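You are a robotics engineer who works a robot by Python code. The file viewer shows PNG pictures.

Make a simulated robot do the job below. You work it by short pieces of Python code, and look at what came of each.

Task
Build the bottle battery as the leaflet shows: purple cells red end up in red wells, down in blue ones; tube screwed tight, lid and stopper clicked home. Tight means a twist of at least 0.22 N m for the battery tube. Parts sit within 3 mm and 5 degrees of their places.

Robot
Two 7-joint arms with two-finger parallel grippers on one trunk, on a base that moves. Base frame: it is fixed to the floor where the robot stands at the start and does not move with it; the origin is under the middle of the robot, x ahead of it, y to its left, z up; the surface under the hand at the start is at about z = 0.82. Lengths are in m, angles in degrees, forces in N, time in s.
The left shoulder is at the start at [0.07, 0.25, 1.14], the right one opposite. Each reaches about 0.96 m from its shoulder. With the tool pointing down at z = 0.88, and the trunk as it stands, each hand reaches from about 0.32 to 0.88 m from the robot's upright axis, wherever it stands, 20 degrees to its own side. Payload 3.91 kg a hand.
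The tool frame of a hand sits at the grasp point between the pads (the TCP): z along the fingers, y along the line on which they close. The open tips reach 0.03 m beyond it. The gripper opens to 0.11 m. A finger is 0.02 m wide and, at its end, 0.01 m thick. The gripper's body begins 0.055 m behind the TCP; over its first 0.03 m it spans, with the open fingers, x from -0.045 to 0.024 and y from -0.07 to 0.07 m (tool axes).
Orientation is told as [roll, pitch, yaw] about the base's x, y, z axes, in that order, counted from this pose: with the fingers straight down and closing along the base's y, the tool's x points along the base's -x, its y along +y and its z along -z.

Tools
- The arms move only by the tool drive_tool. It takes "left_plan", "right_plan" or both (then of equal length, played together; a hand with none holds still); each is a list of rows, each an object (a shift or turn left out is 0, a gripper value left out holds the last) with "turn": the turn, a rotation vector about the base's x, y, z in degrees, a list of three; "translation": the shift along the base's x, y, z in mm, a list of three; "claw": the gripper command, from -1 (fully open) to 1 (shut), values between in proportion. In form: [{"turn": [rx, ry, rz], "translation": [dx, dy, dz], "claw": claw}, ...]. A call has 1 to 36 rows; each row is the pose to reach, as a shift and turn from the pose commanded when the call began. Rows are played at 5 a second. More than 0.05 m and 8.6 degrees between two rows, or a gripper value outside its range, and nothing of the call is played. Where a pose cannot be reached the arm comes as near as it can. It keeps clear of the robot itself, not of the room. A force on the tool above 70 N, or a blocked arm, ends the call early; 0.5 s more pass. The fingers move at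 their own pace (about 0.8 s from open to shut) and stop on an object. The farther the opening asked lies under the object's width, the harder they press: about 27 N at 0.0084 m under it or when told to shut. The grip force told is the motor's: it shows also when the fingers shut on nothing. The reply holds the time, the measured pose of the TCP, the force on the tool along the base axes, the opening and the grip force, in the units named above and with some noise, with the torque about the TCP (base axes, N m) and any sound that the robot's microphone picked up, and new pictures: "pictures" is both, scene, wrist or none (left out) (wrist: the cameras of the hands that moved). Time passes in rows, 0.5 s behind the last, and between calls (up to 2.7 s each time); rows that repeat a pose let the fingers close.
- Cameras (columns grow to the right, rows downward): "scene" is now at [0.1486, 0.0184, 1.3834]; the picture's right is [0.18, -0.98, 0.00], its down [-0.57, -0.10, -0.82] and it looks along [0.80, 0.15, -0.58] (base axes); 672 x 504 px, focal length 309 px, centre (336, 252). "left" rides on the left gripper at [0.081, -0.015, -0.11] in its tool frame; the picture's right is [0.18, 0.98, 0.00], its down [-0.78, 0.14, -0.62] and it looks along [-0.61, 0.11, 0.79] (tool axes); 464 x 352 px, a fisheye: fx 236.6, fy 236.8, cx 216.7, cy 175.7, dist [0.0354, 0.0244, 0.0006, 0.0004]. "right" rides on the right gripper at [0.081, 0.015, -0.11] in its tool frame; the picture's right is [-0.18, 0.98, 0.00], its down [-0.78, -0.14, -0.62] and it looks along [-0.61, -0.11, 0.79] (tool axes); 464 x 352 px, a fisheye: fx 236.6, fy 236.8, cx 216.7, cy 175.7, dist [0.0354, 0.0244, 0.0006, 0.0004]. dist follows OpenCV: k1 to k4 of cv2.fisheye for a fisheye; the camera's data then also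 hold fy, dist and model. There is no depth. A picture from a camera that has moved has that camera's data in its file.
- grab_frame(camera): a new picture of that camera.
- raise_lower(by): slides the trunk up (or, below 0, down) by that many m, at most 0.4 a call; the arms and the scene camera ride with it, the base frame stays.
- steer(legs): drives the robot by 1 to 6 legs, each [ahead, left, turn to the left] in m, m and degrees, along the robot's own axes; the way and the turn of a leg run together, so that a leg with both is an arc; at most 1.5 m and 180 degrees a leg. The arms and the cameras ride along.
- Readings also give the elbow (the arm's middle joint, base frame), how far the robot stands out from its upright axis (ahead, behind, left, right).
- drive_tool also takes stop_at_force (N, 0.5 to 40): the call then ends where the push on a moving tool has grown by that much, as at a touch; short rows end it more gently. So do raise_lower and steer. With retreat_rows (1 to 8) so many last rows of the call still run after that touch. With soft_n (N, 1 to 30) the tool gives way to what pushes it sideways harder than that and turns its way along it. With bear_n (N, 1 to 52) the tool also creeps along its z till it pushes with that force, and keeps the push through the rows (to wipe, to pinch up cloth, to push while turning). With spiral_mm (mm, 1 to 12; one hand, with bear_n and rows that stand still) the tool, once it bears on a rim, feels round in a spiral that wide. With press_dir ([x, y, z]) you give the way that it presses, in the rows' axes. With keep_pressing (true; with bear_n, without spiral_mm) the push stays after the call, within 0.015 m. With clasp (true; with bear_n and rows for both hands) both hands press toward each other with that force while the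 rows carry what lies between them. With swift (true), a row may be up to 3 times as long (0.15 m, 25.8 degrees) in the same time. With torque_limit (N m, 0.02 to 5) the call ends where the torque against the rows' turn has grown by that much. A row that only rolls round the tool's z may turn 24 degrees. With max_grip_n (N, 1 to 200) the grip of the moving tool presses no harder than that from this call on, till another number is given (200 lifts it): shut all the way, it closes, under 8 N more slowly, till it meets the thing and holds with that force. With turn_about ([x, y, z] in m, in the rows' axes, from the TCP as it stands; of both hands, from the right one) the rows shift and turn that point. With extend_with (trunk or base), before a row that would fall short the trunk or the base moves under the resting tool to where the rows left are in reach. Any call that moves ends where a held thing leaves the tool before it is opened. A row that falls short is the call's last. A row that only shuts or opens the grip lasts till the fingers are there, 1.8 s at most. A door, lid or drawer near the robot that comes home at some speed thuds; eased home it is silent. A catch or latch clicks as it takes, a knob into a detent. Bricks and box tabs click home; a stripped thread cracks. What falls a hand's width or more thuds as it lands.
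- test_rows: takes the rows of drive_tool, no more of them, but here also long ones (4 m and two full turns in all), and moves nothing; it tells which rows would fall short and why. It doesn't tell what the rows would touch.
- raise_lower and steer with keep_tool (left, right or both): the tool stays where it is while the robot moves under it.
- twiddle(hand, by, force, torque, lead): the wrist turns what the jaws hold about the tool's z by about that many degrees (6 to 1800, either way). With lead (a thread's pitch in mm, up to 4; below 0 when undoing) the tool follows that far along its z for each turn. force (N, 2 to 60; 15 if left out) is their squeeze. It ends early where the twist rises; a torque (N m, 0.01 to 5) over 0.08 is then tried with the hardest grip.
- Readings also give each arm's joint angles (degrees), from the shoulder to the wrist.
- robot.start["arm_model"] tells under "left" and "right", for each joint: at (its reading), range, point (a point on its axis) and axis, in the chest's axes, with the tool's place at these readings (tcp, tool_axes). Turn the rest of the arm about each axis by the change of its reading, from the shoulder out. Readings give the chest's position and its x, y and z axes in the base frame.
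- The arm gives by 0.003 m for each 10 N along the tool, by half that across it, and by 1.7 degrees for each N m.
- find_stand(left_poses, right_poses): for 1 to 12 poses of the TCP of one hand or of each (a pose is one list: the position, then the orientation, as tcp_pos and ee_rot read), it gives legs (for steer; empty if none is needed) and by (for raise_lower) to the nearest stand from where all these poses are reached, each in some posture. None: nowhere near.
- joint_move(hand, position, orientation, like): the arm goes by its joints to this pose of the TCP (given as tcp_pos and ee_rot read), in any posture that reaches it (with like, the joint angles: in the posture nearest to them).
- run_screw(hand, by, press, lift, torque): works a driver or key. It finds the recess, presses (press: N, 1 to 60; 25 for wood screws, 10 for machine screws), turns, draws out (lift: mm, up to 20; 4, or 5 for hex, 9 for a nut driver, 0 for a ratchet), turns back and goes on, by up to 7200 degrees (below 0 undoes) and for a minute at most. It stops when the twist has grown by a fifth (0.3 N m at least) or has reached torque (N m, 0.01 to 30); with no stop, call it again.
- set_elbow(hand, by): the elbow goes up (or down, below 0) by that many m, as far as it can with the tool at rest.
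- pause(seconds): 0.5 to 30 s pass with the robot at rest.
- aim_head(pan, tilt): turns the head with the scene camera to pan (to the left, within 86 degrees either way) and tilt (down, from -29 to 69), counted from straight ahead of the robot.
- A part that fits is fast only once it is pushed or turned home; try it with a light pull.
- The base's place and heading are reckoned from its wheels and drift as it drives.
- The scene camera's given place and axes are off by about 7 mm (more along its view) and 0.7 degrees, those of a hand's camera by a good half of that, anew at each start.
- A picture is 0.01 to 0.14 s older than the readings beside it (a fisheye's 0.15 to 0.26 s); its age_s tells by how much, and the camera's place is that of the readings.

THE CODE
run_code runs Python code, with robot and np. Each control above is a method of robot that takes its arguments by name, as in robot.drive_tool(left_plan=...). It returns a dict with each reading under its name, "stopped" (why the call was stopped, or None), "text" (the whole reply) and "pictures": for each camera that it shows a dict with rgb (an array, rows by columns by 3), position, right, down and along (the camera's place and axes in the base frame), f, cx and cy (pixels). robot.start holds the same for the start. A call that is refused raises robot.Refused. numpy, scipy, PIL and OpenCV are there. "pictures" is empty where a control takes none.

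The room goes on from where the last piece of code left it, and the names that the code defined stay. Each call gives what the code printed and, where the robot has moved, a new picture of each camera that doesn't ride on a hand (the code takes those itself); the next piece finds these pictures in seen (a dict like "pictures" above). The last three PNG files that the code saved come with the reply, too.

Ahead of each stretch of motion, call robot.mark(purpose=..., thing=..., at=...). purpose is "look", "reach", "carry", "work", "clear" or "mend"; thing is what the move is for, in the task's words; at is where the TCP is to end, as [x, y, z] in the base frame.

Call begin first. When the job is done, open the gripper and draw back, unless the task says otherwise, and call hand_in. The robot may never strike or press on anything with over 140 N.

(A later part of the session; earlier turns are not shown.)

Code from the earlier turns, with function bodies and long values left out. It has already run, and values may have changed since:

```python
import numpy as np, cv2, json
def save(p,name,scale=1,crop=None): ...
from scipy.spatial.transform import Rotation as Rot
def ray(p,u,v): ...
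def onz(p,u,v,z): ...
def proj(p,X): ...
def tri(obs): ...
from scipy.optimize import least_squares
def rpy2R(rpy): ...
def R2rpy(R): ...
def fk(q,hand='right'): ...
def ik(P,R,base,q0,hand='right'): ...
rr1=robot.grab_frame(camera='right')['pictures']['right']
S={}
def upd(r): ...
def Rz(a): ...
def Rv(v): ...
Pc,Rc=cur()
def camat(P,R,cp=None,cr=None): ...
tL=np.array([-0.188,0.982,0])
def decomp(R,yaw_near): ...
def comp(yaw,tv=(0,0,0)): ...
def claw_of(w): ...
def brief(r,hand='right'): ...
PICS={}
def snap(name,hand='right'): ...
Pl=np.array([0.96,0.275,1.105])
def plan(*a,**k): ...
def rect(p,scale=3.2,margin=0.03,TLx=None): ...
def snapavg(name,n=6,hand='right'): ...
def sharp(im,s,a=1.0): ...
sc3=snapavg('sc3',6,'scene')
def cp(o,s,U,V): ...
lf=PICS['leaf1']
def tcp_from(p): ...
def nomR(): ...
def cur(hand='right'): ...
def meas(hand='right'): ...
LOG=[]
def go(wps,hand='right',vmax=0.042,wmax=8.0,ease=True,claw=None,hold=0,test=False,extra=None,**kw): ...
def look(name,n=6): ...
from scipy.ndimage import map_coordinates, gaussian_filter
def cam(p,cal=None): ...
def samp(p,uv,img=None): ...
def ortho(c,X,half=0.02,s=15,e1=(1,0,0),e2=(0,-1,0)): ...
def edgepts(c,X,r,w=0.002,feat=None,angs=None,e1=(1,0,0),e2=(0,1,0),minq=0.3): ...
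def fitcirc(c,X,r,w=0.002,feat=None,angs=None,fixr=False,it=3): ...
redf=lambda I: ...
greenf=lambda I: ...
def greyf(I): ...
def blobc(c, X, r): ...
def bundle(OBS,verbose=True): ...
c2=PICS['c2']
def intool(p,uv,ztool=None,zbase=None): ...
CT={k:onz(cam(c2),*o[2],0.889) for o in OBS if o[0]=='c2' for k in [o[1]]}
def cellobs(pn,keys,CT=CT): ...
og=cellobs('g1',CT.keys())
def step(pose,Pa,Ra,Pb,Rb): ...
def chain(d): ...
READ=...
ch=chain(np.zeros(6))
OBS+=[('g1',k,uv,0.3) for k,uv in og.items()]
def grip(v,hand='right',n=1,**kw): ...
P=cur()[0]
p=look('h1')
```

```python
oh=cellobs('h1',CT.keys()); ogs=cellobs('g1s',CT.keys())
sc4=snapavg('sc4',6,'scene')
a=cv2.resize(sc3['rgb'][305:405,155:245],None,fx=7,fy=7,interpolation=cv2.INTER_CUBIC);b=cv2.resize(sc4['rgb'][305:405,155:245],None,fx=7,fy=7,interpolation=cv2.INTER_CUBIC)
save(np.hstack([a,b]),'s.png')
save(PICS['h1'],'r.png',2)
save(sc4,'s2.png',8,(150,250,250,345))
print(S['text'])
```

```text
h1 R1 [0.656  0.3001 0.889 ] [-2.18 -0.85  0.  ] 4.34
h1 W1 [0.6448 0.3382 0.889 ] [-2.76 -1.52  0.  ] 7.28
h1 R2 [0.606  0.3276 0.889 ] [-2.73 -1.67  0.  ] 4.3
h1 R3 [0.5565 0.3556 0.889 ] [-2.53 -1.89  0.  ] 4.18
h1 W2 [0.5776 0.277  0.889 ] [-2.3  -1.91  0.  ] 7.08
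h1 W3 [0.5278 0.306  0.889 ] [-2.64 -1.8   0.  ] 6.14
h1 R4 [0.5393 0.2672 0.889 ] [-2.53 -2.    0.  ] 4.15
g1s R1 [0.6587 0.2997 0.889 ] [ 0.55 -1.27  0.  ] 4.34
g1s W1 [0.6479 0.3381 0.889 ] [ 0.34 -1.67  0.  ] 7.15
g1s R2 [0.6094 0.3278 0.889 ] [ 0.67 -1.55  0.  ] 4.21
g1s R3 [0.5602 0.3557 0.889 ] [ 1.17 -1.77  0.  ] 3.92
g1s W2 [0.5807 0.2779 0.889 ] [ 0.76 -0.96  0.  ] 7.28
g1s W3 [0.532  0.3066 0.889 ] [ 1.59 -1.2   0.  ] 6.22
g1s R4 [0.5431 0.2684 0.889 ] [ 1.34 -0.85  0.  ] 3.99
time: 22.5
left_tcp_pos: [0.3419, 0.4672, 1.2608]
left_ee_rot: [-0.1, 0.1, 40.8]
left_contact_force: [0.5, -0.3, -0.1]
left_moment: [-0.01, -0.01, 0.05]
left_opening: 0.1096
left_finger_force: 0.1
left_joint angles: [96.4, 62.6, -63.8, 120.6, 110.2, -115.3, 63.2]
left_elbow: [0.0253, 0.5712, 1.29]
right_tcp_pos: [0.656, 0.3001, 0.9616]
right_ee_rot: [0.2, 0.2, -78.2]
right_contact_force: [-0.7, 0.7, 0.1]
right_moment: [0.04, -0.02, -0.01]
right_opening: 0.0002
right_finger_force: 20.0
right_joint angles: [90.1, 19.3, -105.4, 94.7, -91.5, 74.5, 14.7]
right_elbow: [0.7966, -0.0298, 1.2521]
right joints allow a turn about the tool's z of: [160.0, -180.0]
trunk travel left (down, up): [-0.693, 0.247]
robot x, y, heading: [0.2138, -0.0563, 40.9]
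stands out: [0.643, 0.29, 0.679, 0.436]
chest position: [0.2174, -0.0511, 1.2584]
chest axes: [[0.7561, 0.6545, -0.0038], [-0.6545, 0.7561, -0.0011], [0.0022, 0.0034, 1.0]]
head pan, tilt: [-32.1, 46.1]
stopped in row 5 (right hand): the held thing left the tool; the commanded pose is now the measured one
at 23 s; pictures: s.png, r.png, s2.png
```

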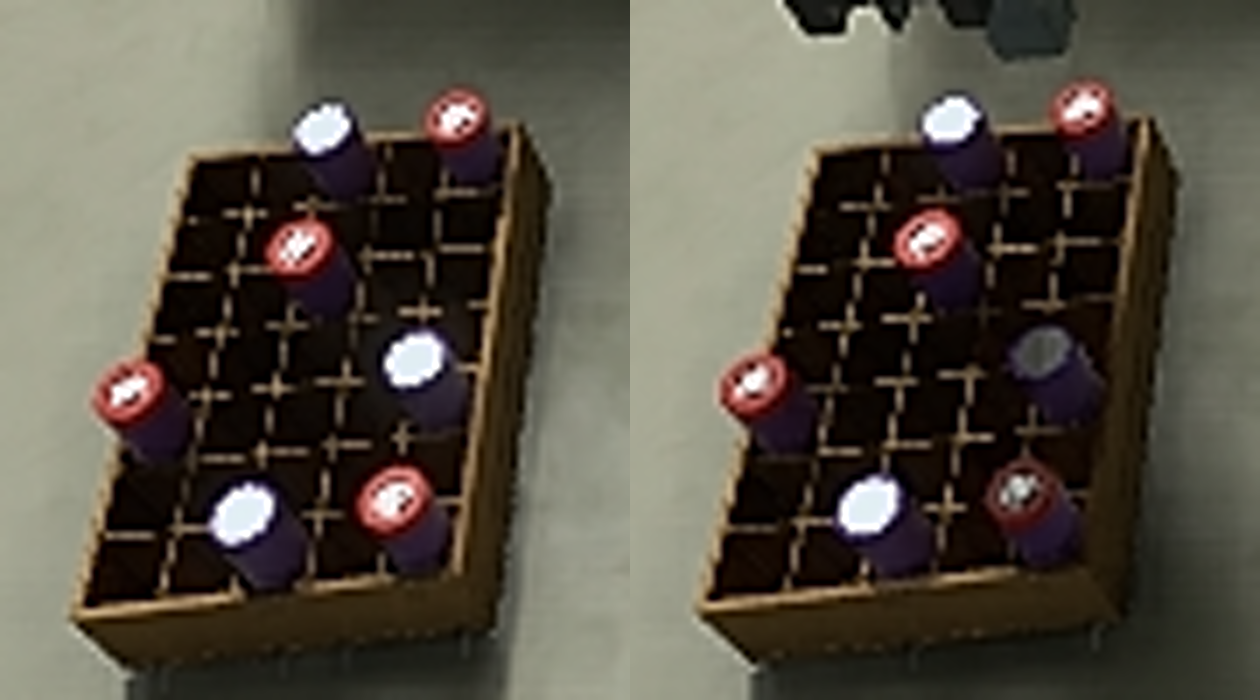

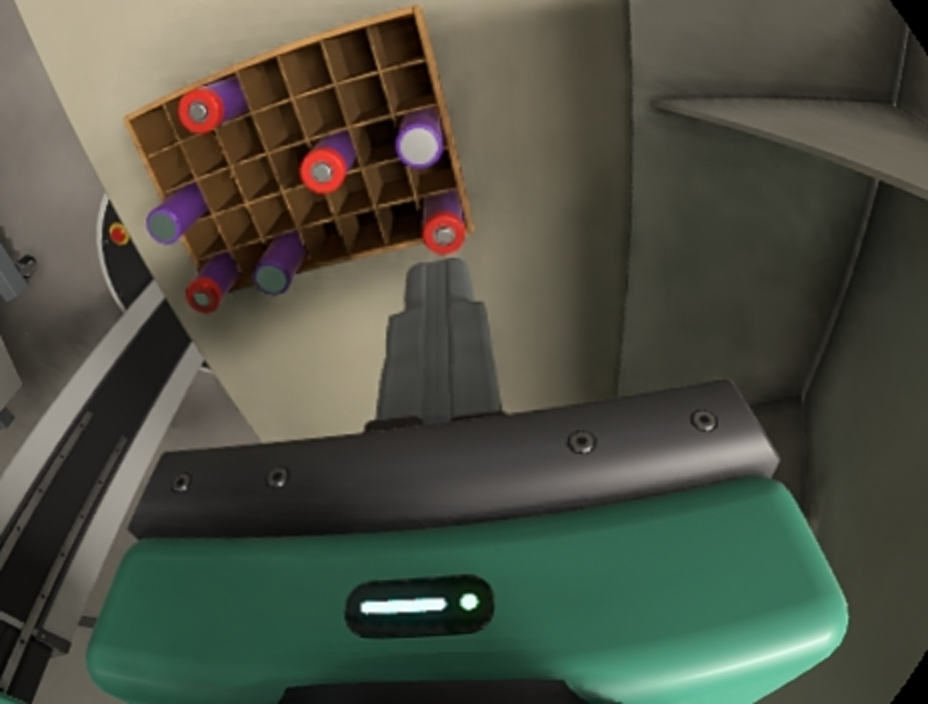

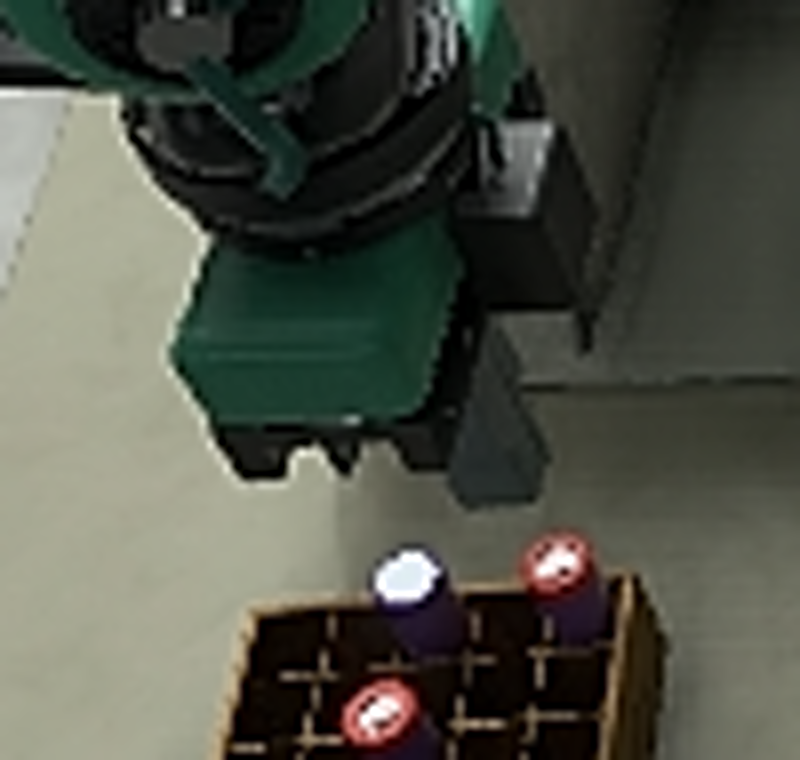

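```python
robot.mark(purpose='mend',thing='purple cell, red end up',at=[0.6577,0.2998,0.896])
P=cur()[0]
r=go([(P+[0.0017,-0.0003,-0.025],-78),(P+[0.0017,-0.0003,-0.065],-78)],vmax=0.02,claw=[(0,claw_of(0.034))])
p=look('g2'); o=cellobs('g2',CT.keys()); print(intool(p,o['R1'],zbase=0.889))
save(p,'r.png',6,(130,70,310,230))
```

```text
t 24.0 pos [0.6602, 0.3, 0.8986] rot [0.1, 0.1, -78.2] F [-0.2, -0.5, -0.1] M [0.03, 0.03, -0.01] open 0.034 grip 0.0 q [84.6, 17.9, -108.1, 91.0, -96.0, 70.3, 13.9] elbow [0.7921, -0.0251, 1.2121] | stopped: None
    ["right joints allow a turn about the tool's z of: [160.0, -180.0]"]
g2 cam-derived [0.6585 0.3001 0.8982] [  0.0012  -0.1016 -78.2228] cmd [0.6577 0.2998 0.8966] [  0.   0. -78.]
g2 R1 [0.657  0.3011 0.889 ] [-1.13  0.13  0.  ] 4.27
g2 W1 [0.6461 0.3387 0.889 ] [-1.44 -1.07  0.  ] 7.07
g2 R2 [0.608  0.3284 0.889 ] [-0.74 -0.95  0.  ] 4.11
g2 R3 [0.5592 0.3561 0.889 ] [ 0.19 -1.38  0.  ] 3.87
g2 W2 [0.5795 0.2789 0.889 ] [-0.44  0.06  0.  ] 7.23
g2 W3 [0.5311 0.3072 0.889 ] [ 0.64 -0.52  0.  ] 6.2
g2 R4 [0.5421 0.2694 0.889 ] [0.33 0.18 0.  ] 3.99
[ 0.0013 -0.0012  0.0092]
at 24 s; pictures: scene, r.png
```

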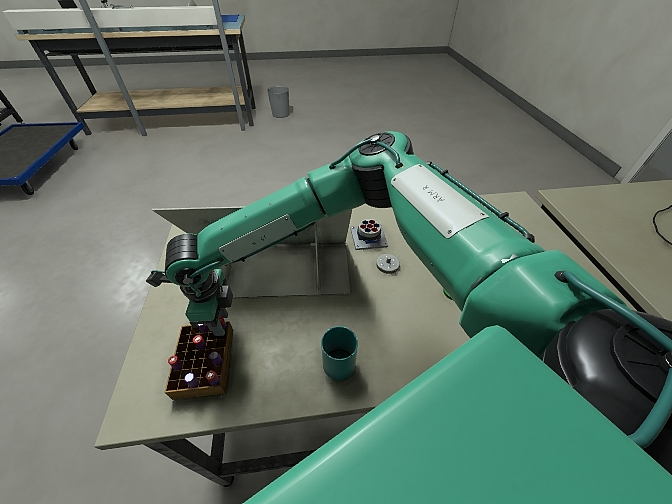

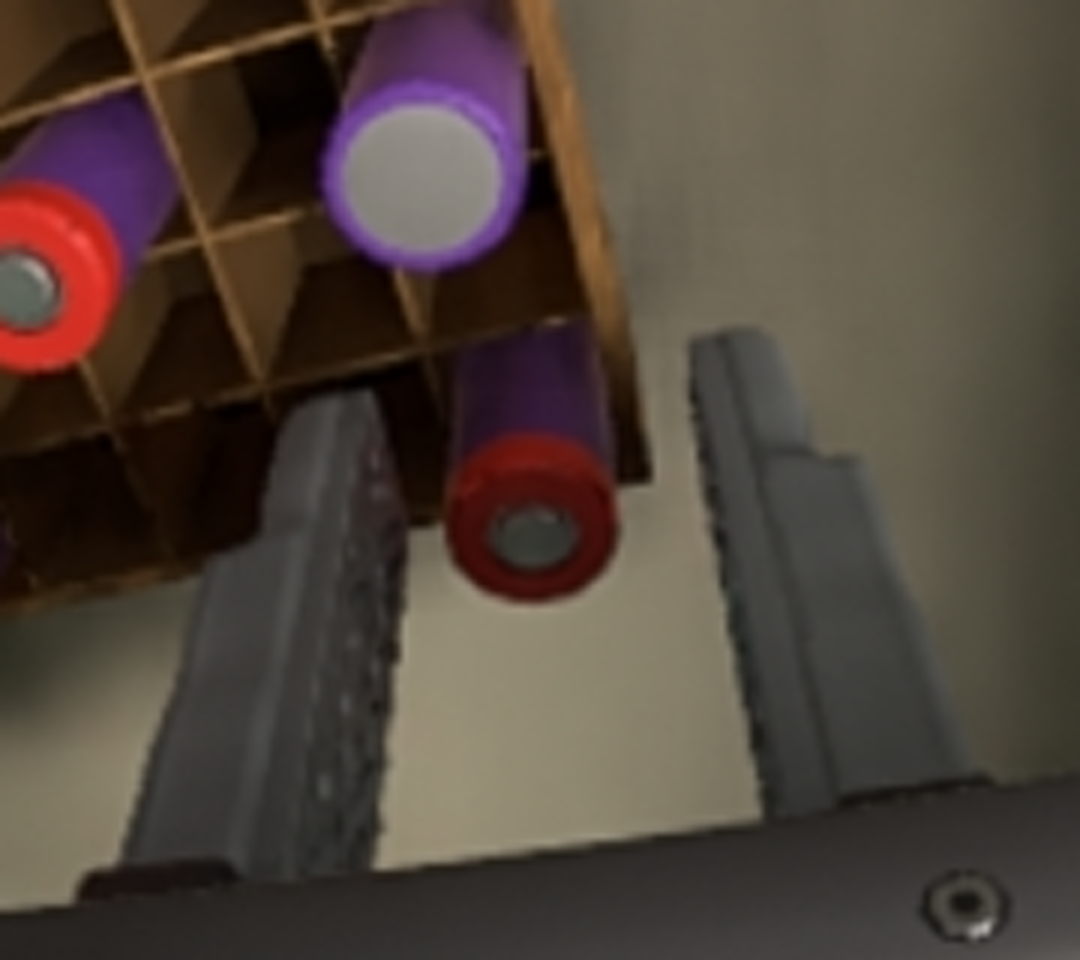

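```python
P=cur()[0]
r=go([(P+[-0.0011,-0.0002,0],-78)],extra=[{'claw':1.0}])
p=look('g2s'); o=cellobs('g2s',['R1','W1','R2']); print(intool(p,o['R1'],zbase=0.889))
P=cur()[0]
r=go([(P+[0,0,0.05],-78)],vmax=0.02,stop_at_force=5)
p=look('h2'); save(PICS['g2s'],'r1.png',6,(130,70,310,230)); save(p,'r2.png',6,(130,50,310,210))
```

```text
t 24.7 pos [0.657, 0.2992, 0.8969] rot [0.0, -0.1, -78.0] F [0.3, 0.3, 0.9] M [0.0, -0.01, -0.01] open 0.0172 grip 26.7 q [84.6, 17.9, -108.1, 91.2, -96.0, 70.4, 14.2] elbow [0.7921, -0.0251, 1.2121] | stopped: None
    ["right joints allow a turn about the tool's z of: [160.0, -180.0]"]
g2s cam-derived [0.6571 0.2982 0.8986] [  0.0754  -0.2304 -78.2249] cmd [0.6566 0.2996 0.8966] [  0.   0. -78.]
g2s R1 [0.6567 0.2986 0.889 ] [-1.46 -2.35  0.  ] 4.33
g2s W1 [0.6465 0.3371 0.889 ] [-1.07 -2.67  0.  ] 7.17
g2s R2 [0.6077 0.3267 0.889 ] [-1.01 -2.63  0.  ] 4.23
[ 0.0005 -0.0003  0.0096]
t 27.3 pos [0.6572, 0.299, 0.9492] rot [0.0, -0.1, -78.0] F [0.5, -0.1, -0.6] M [-0.01, -0.03, 0.03] open 0.017 grip 26.9 q [88.6, 19.2, -105.4, 94.0, -92.7, 74.2, 14.4] elbow [0.7962, -0.0302, 1.243] | stopped: None
    ["right joints allow a turn about the tool's z of: [160.0, -180.0]"]
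h2 cam-derived [0.6583 0.2987 0.9491] [  0.0038  -0.1481 -78.2284] cmd [0.6566 0.2996 0.9466] [  0.   0. -78.]
at 27 s; pictures: scene, r1.png, r2.png
```

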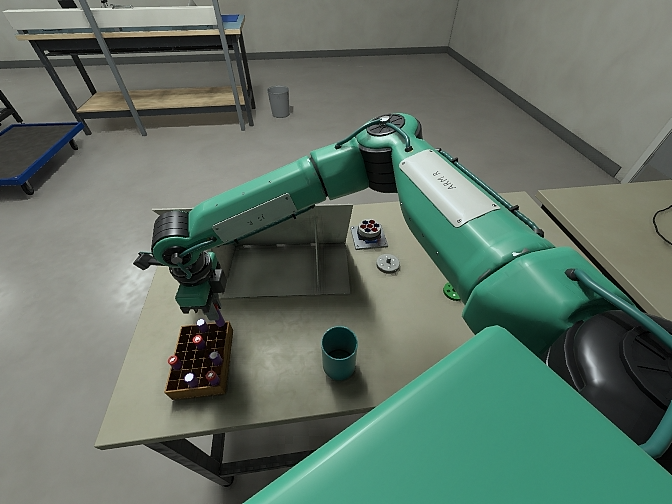

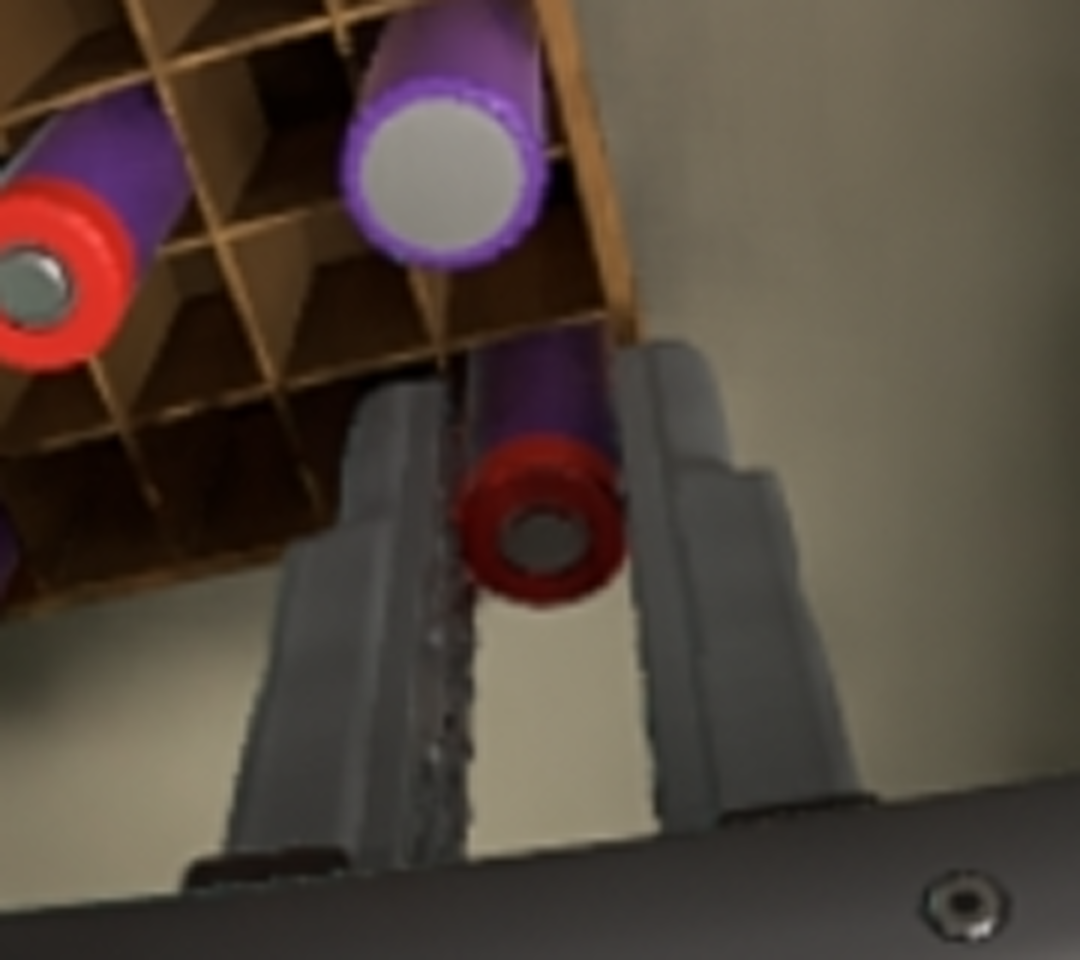

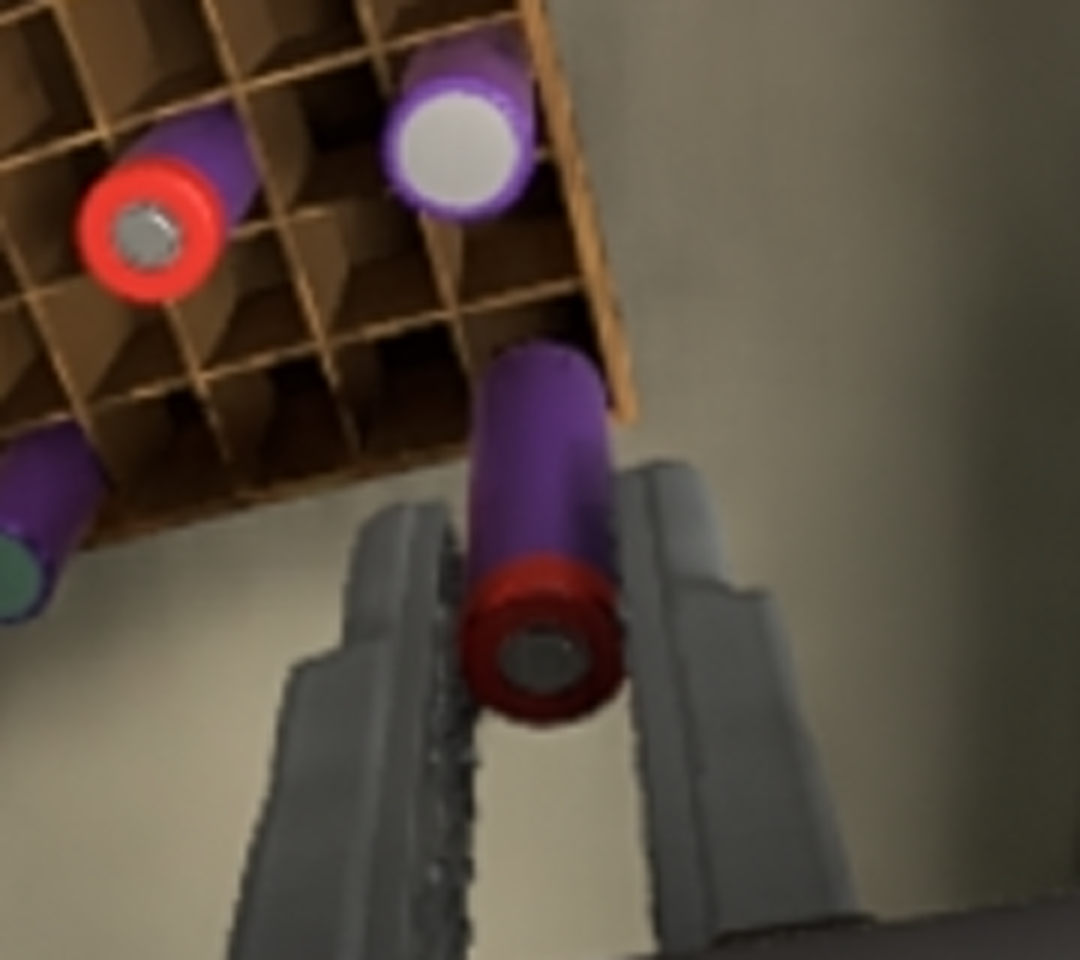

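```python
robot.mark(purpose='carry',thing='purple cell, red end up',at=[1.043,-0.004,0.92])
def route(end,yaw0,yaw1):
    y=lambda f: yaw0+(yaw1-yaw0)*f
    return [([0.672,0.255,1.015],y(0.05)),([0.76,0.04,1.06],y(0.4)),([0.87,-0.05,1.06],y(0.65)),([end[0]-0.035,end[1]-0.015,1.035],y(0.95)),(end,yaw1)]
wps=route([1.043,-0.005,0.995],-78,-134)
G=go(wps,test=True)
r=go(wps,hold=1)
p=look('f1'); save(p,'r.png',2); save(p,'r2.png',8,(160,45,290,185))
```

```text
18 every row is in reach
t 32.0 pos [1.0447, -0.0064, 0.9951] rot [-0.1, 0.0, -133.7] F [0.6, -0.5, 0.1] M [0.0, -0.01, 0.0] open 0.017 grip 27.3 q [93.1, 57.7, -105.9, 73.0, -84.4, 77.6, 9.1] elbow [0.8177, -0.2929, 1.2626] | stopped: None
    ["right joints allow a turn about the tool's z of: [160.0, -180.0]"]
f1 cam-derived [ 1.0449 -0.0057  0.995 ] [  -0.0834   -0.0809 -133.7808] cmd [ 1.043 -0.005  0.995] [   0.    0. -134.]
at 32 s; pictures: scene, r.png, r2.png
```

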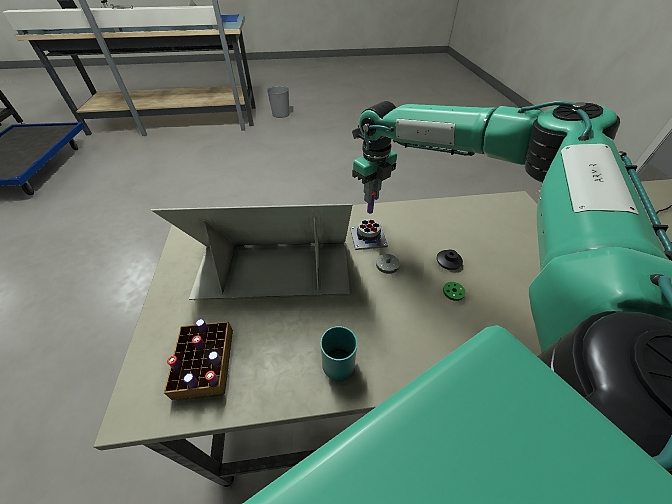

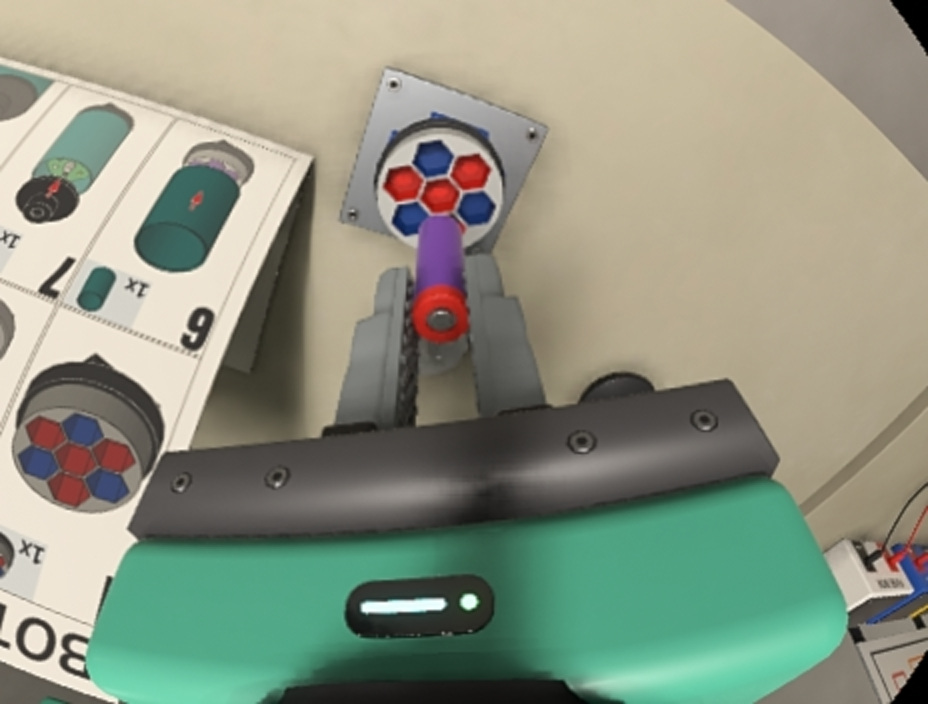

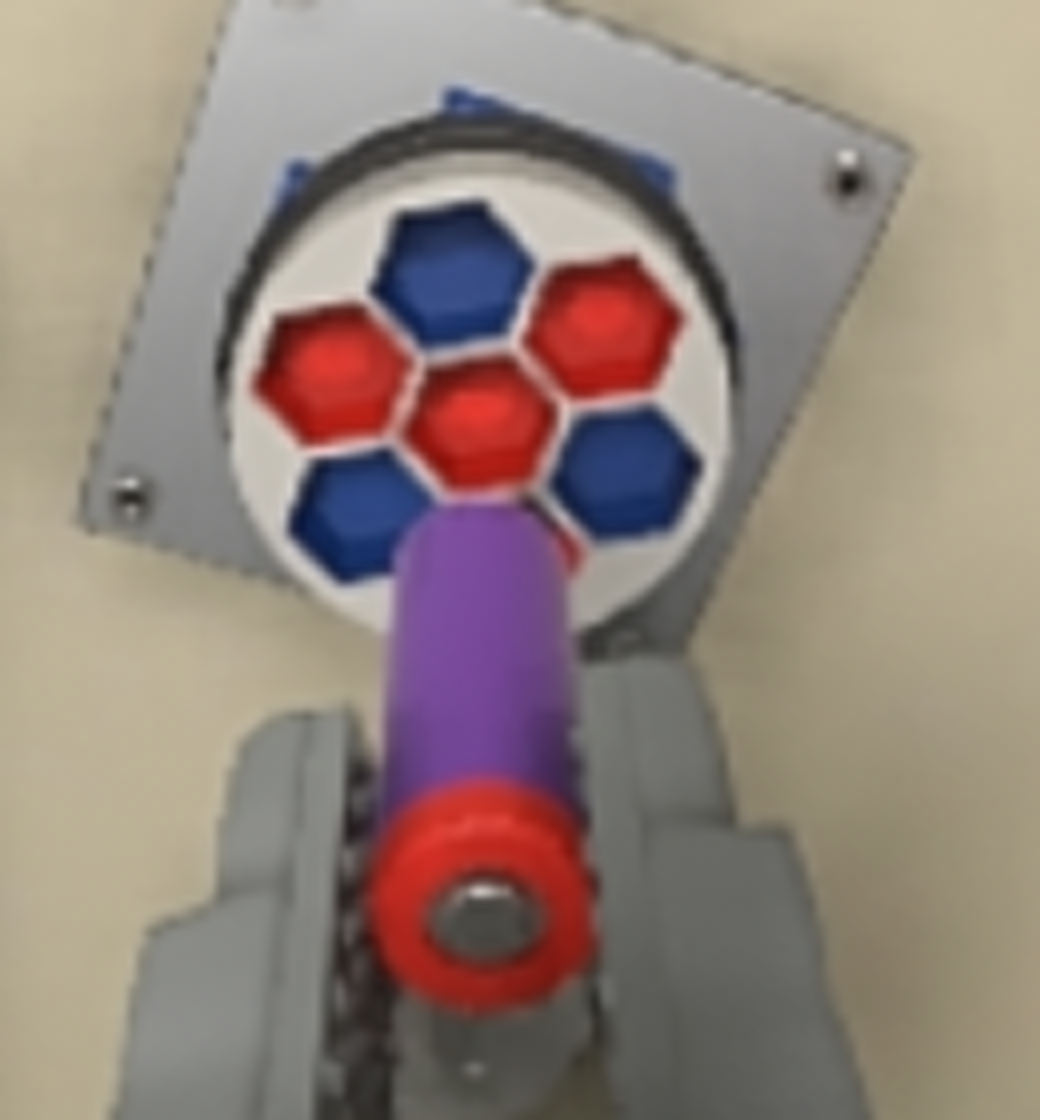

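```python
c0=lambda p: cam({'P':np.zeros(3),'R':np.eye(3),'rgb':p['rgb']})
WAZ={'b1':0,'r1':60,'b2':120,'r2':180,'b3':240,'r3':300}
def wells(H): # H: x,y,z,theta(deg),pitch,apothem
    d={'c':np.array(H[:3],float)}
    for k,a in WAZ.items():
        t=np.radians(H[3]+a); d[k]=d['c']+H[4]*np.array([np.cos(t),np.sin(t),0])
    return d
def hexpts(H,keys):
    W=wells(H); P=[];N=[]
    for k in keys:
        for j in range(6):
            t=np.radians(H[3]+60*j); n=np.array([np.cos(t),np.sin(t),0]); e=np.array([-n[1],n[0],0])
            for s in (-0.003,-0.001,0.001,0.003): P.append(W[k]+n*H[5]+e*s); N.append(n)
    return np.array(P),np.array(N)
def find_edges(c,P,N,w,feat,minrel=0.4):
    rs=np.linspace(-w,w,31); W=P[:,None,:]+N[:,None,:]*rs[None,:,None]
    I=samp(c,proj(c,W.reshape(-1,3)).reshape(len(P),31,2)); g=gaussian_filter(np.gradient(feat(I),axis=1),(0,1.0))
    j=g.argmax(1);q=g.max(1); ok=(j>0)&(j<30)&(q>minrel*np.percentile(q,75)); j=np.clip(j,1,29); i=np.arange(len(P))
    a,b,d=g[i,j-1],g[i,j],g[i,j+1]; dj=np.clip(0.5*(a-d)/(a-2*b+d-1e-12),-1,1)
    E=P+N*(rs[j]+dj*(rs[1]-rs[0]))[:,None]
    return proj(c,E),ok
def onzs(c,UV,z): return np.array([onz(c,u,v,z) for u,v in UV])
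def fitholder(p,H,keys,free=(0,1,3,4,5),mask=None,ws=(0.002,0.0015,0.001,0.001),draw='t.png'):
    c=cam(p); H=np.array(H,float); sc=np.array([1e-3,1e-3,1e-3,1,1e-3,1e-3]); free=list(free)
    for w in ws:
        P,N=hexpts(H,keys); UV,ok=find_edges(c,P,N,w,greenf)
        if mask is not None: ok&=~mask(UV)
        D=np.array([ray(c,*u) for u in UV[ok]])
        def f(v):
            h=H.copy();h[free]=v*sc[free]; P,N=hexpts(h,keys); E=c['position']+D*((h[2]-c['position'][2])/D[:,2])[:,None]
            return ((E-P[ok])*N[ok]).sum(1)*1000
        s=least_squares(f,H[free]/sc[free],loss='soft_l1',f_scale=0.15); H[free]=s.x*sc[free]
    print('holder',H,'n',ok.sum(),'mad',np.median(np.abs(s.fun)).round(3))
    if draw:
        t=ortho(c,H[:3],0.045,10)
        for E in onzs(c,UV[ok],H[2]): cv2.circle(t,(int((E[0]-H[0]+0.045)*1e4),int((H[1]-E[1]+0.045)*1e4)),2,(255,255,0),-1)
        for E in hexpts(H,['c']+list(WAZ))[0]: cv2.circle(t,(int((E[0]-H[0]+0.045)*1e4),int((H[1]-E[1]+0.045)*1e4)),1,(0,255,0),-1)
        save(t,draw)
    return H
def heldmask(UV): return (UV[:,1]>105)&(UV[:,0]>206)&(UV[:,0]<235)|(UV[:,1]>124)&(UV[:,0]>232)&(UV[:,0]<275)|(UV[:,1]>131)&(UV[:,0]>165)&(UV[:,0]<210)
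f1=PICS['f1']; c=cam(f1)
X=onz(c,*cp((160,45),8,481,421),0.866); Xb=onz(c,*cp((160,45),8,452,274),0.866); print(X,Xb)
H0=[X[0],X[1],0.866,np.degrees(np.arctan2(*(Xb-X)[1::-1])),0.0207,0.0095]
H1=fitholder(f1,H0,['c']+list(WAZ),mask=heldmask)
c=cam(lf); X=onz(c,*cp((360,0),9,540,180),0.866)
Hl=fitholder(lf,[X[0],X[1],0.866,H1[3],H1[4],H1[5]],['c']+list(WAZ),draw='t2.png')
c=cam(rr1); X=onz(c,*cp((0,0),9,526,1139),0.866)
Hr=fitholder(rr1,[X[0],X[1],0.866,H1[3],H1[4],H1[5]],['c']+list(WAZ),draw=None)
print(tri([(cam(PICS[k]),*proj(cam(PICS[k]),h[:3])[0]) for k,h in (('f1',H1),('leaf1',Hl),('rr1',Hr))]))
```

```text
[ 1.0442 -0.0069  0.866 ] [1.0581 0.0079 0.866 ]
holder [ 1.0438 -0.007   0.866  46.2783  0.0205  0.0092] n 130 mad 0.126
holder [ 1.0471 -0.0076  0.866  45.9113  0.0206  0.0091] n 163 mad 0.176
holder [ 1.0453 -0.0055  0.866  46.0879  0.0209  0.0083] n 129 mad 0.316
(array([ 1.0455, -0.0063,  0.8668]), [array([ 0.4, -1.4]), array([-0.9,  0.8]), array([-0.4,  0.1])])
at 32 s; pictures: t.png, t2.png
```

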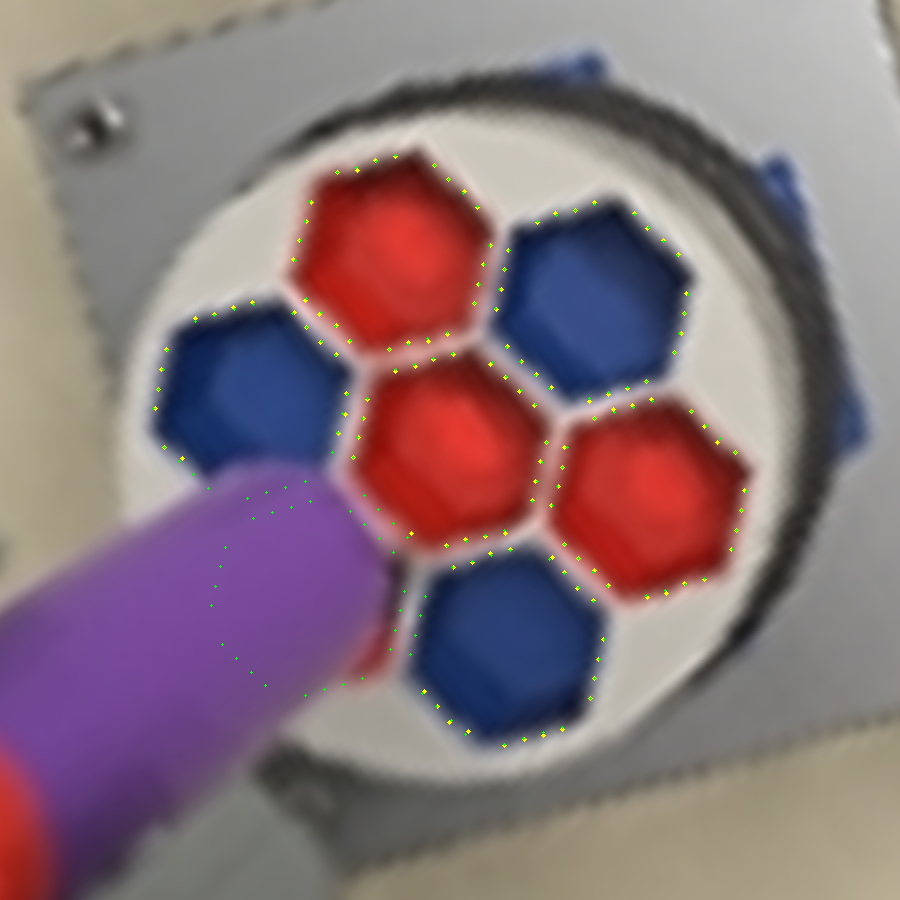

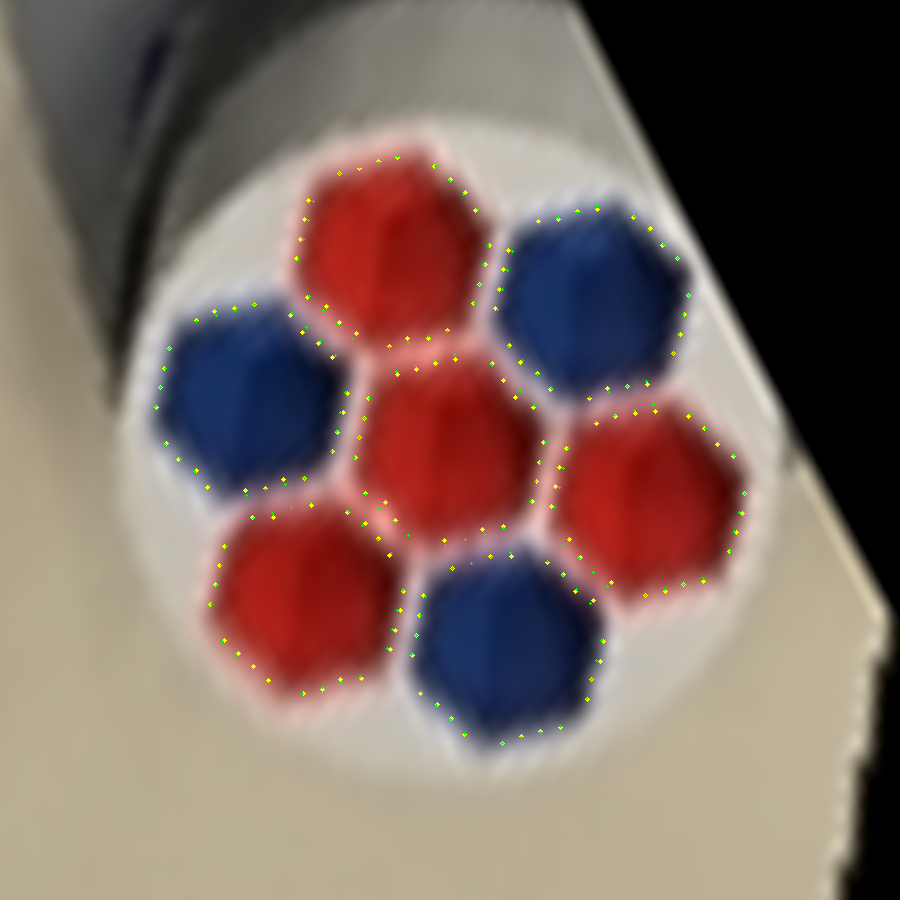

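```python
purpf=lambda I: 255*(I[...,2]+0.5*I[...,0]-1.5*I[...,1])/(I.sum(-1)+30)
def cyl_sil(T,B,r,camp):
    a=(B-T)/np.linalg.norm(B-T); P=[];N=[];tag=[]
    v=camp-B; v-=a*(v@a); d=np.linalg.norm(v); v/=d; w=np.cross(a,v)
    for t in np.radians(np.arange(-60,61,10)):
        n=np.cos(t)*v+np.sin(t)*w; P.append(B+r*n);N.append(n);tag.append(0)
    t=np.arccos(r/d)
    for sg in (-1,1):
        n=np.cos(t)*v+sg*np.sin(t)*w
        for s in np.linspace(0.003,0.03,8): P.append(B-a*s+r*n);N.append(n);tag.append(1)
    return np.array(P),np.array(N),np.array(tag)
def fitcell(p,T,L=0.065,r=0.0091,B0=None,draw='t.png',feat=None):
    c=c0(p); T=np.array(T,float); B=T+[0,0,L] if B0 is None else np.array(B0,float)
    for w in (0.003,0.002,0.0015):
        P,N,tag=cyl_sil(T,B,r,c['position'])
        rs=np.linspace(-w,w,31); W=P[:,None,:]+N[:,None,:]*rs[None,:,None]
        I=samp(c,proj(c,W.reshape(-1,3)).reshape(len(P),31,2))
        g=np.linalg.norm(gaussian_filter(np.gradient(I,axis=1),(0,1.0,0)),axis=2) if feat is None else -gaussian_filter(np.gradient(feat(I),axis=1),(0,1.0))
        j=np.clip(g.argmax(1),1,29); i=np.arange(len(P)); a,b,d=g[i,j-1],g[i,j],g[i,j+1]; dj=np.clip(0.5*(a-d)/(a-2*b+d-1e-12),-1,1)
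        UV=proj(c,P+N*(rs[j]+dj*(rs[1]-rs[0]))[:,None]); n2=proj(c,P+N*1e-3)-proj(c,P); n2/=np.linalg.norm(n2,axis=1)[:,None]
        def f(v):
            Pp,_,_=cyl_sil(T,np.r_[v[:2]*1e-3,B[2]],v[2]*1e-3,c['position']); return ((proj(c,Pp)-UV)*n2).sum(1)
        s=least_squares(f,np.r_[B[:2]*1e3,r*1e3],loss='soft_l1',f_scale=0.2); B[:2]=s.x[:2]*1e-3; r=s.x[2]*1e-3
    print('cell bottom',B,'r',round(r*1000,2),'mad',np.median(np.abs(s.fun)).round(3))
    if draw:
        o=(185,75);k=12; t=cv2.resize(p['rgb'][o[1]:o[1]+100,o[0]:o[0]+70],None,fx=k,fy=k,interpolation=cv2.INTER_CUBIC)
        for u in UV: cv2.circle(t,tuple(int(x) for x in (u-o+.5)*k),3,(255,255,0),-1)
        for u in proj(c,cyl_sil(T,B,r,c['position'])[0]): cv2.circle(t,tuple(int(x) for x in (u-o+.5)*k),2,(0,255,0),-1)
        save(t,draw)
    return B,r
T,_=blobc(c0(f1),[0,0,0.0095],0.0042); print(T)
B,rc=fitcell(f1,T,L=0.066); B2,_=fitcell(PICS['h2'],T,L=0.066,feat=purpf,draw='t2.png')
print('well rel',f1['R'].T@(H1[:3]-f1['P']))
```

```text
[ 0.0006 -0.0002  0.0095]
cell bottom [0.0011 0.0006 0.0755] r 9.14 mad 0.374
cell bottom [0.0021 0.0009 0.0755] r 8.33 mad 0.381
well rel [-0.0016  0.0003  0.129 ]
at 32 s; pictures: t.png, t2.png
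```

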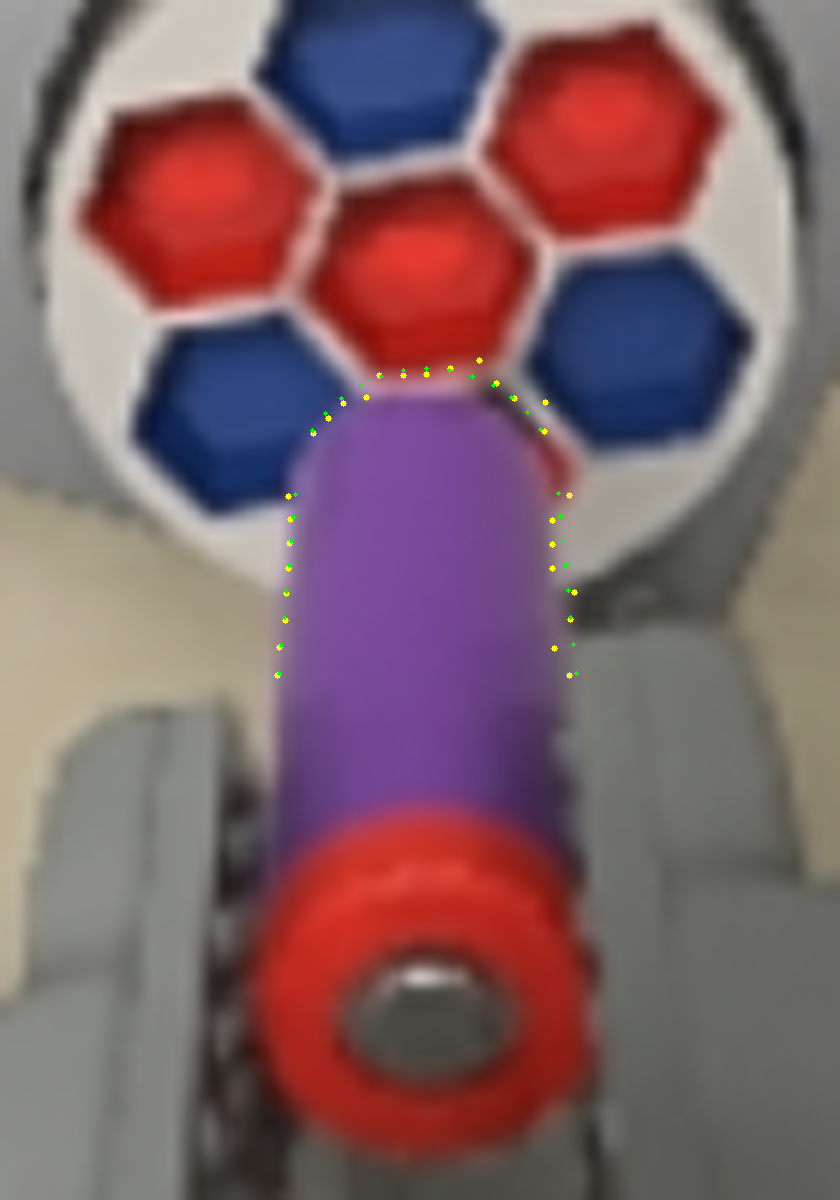

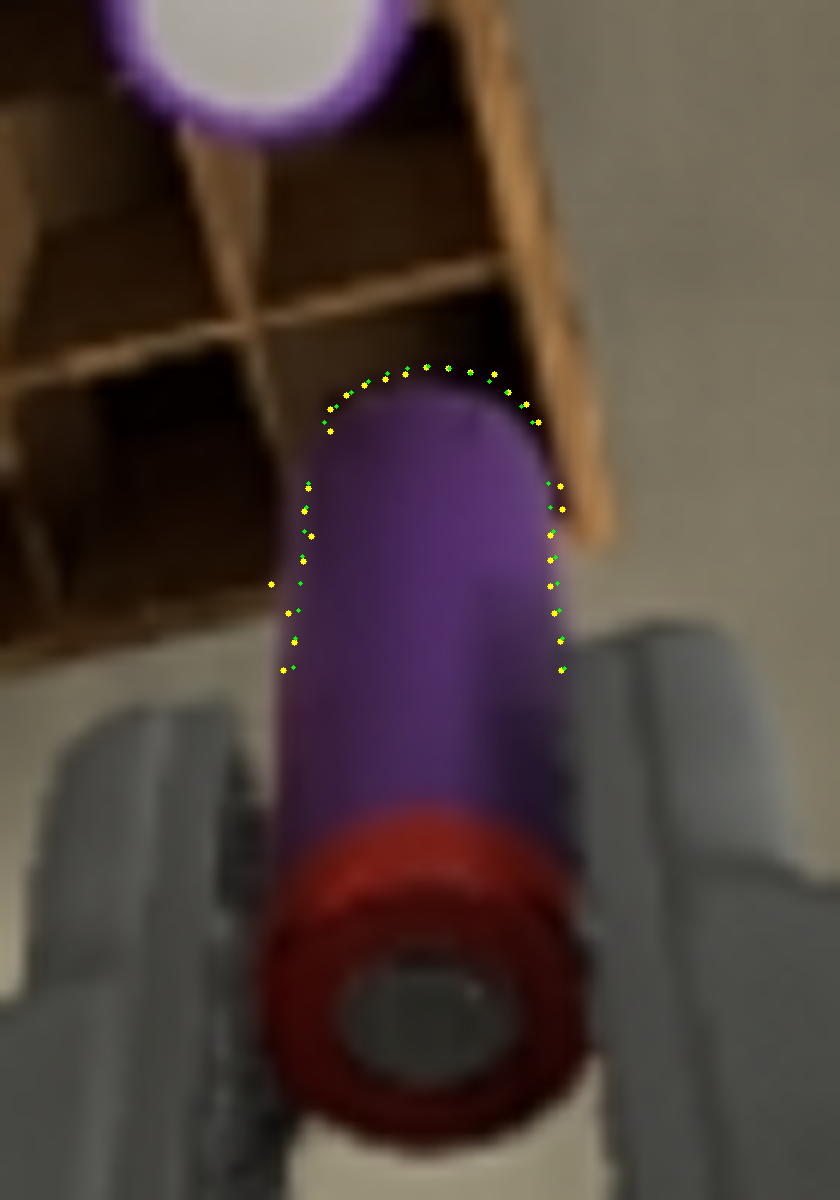

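```python
P=cur()[0]
r=go([(P+[-0.0011,-0.0011,-0.049],-134)],vmax=0.025,hold=1)
p=look('f2')
H2=fitholder(p,H1,['r1','r3','b1','b2','b3'],mask=lambda UV: heldmask(UV))
print('well rel',p['R'].T@(H2[:3]-p['P']))
save(p,'r2.png',10,(170,55,280,165))
```

```text
t 33.3 pos [1.0433, -0.0071, 0.9481] rot [-0.1, 0.0, -133.7] F [0.6, -0.1, -1.0] M [0.01, -0.01, 0.0] open 0.017 grip 26.9 q [89.9, 56.6, -108.4, 71.4, -83.9, 72.3, 8.5] elbow [0.8224, -0.2879, 1.2492] | stopped: None
    ["right joints allow a turn about the tool's z of: [160.0, -180.0]"]
f2 cam-derived [ 1.0447 -0.0076  0.95  ] [  -0.1213   -0.1679 -133.7649] cmd [ 1.0419 -0.0061  0.946 ] [   0.    0. -134.]
holder [ 1.0446 -0.0085  0.866  46.125   0.0206  0.0094] n 85 mad 0.079
well rel [-0.0005  0.0007  0.084 ]
at 33 s; pictures: scene, t.png, r2.png
```

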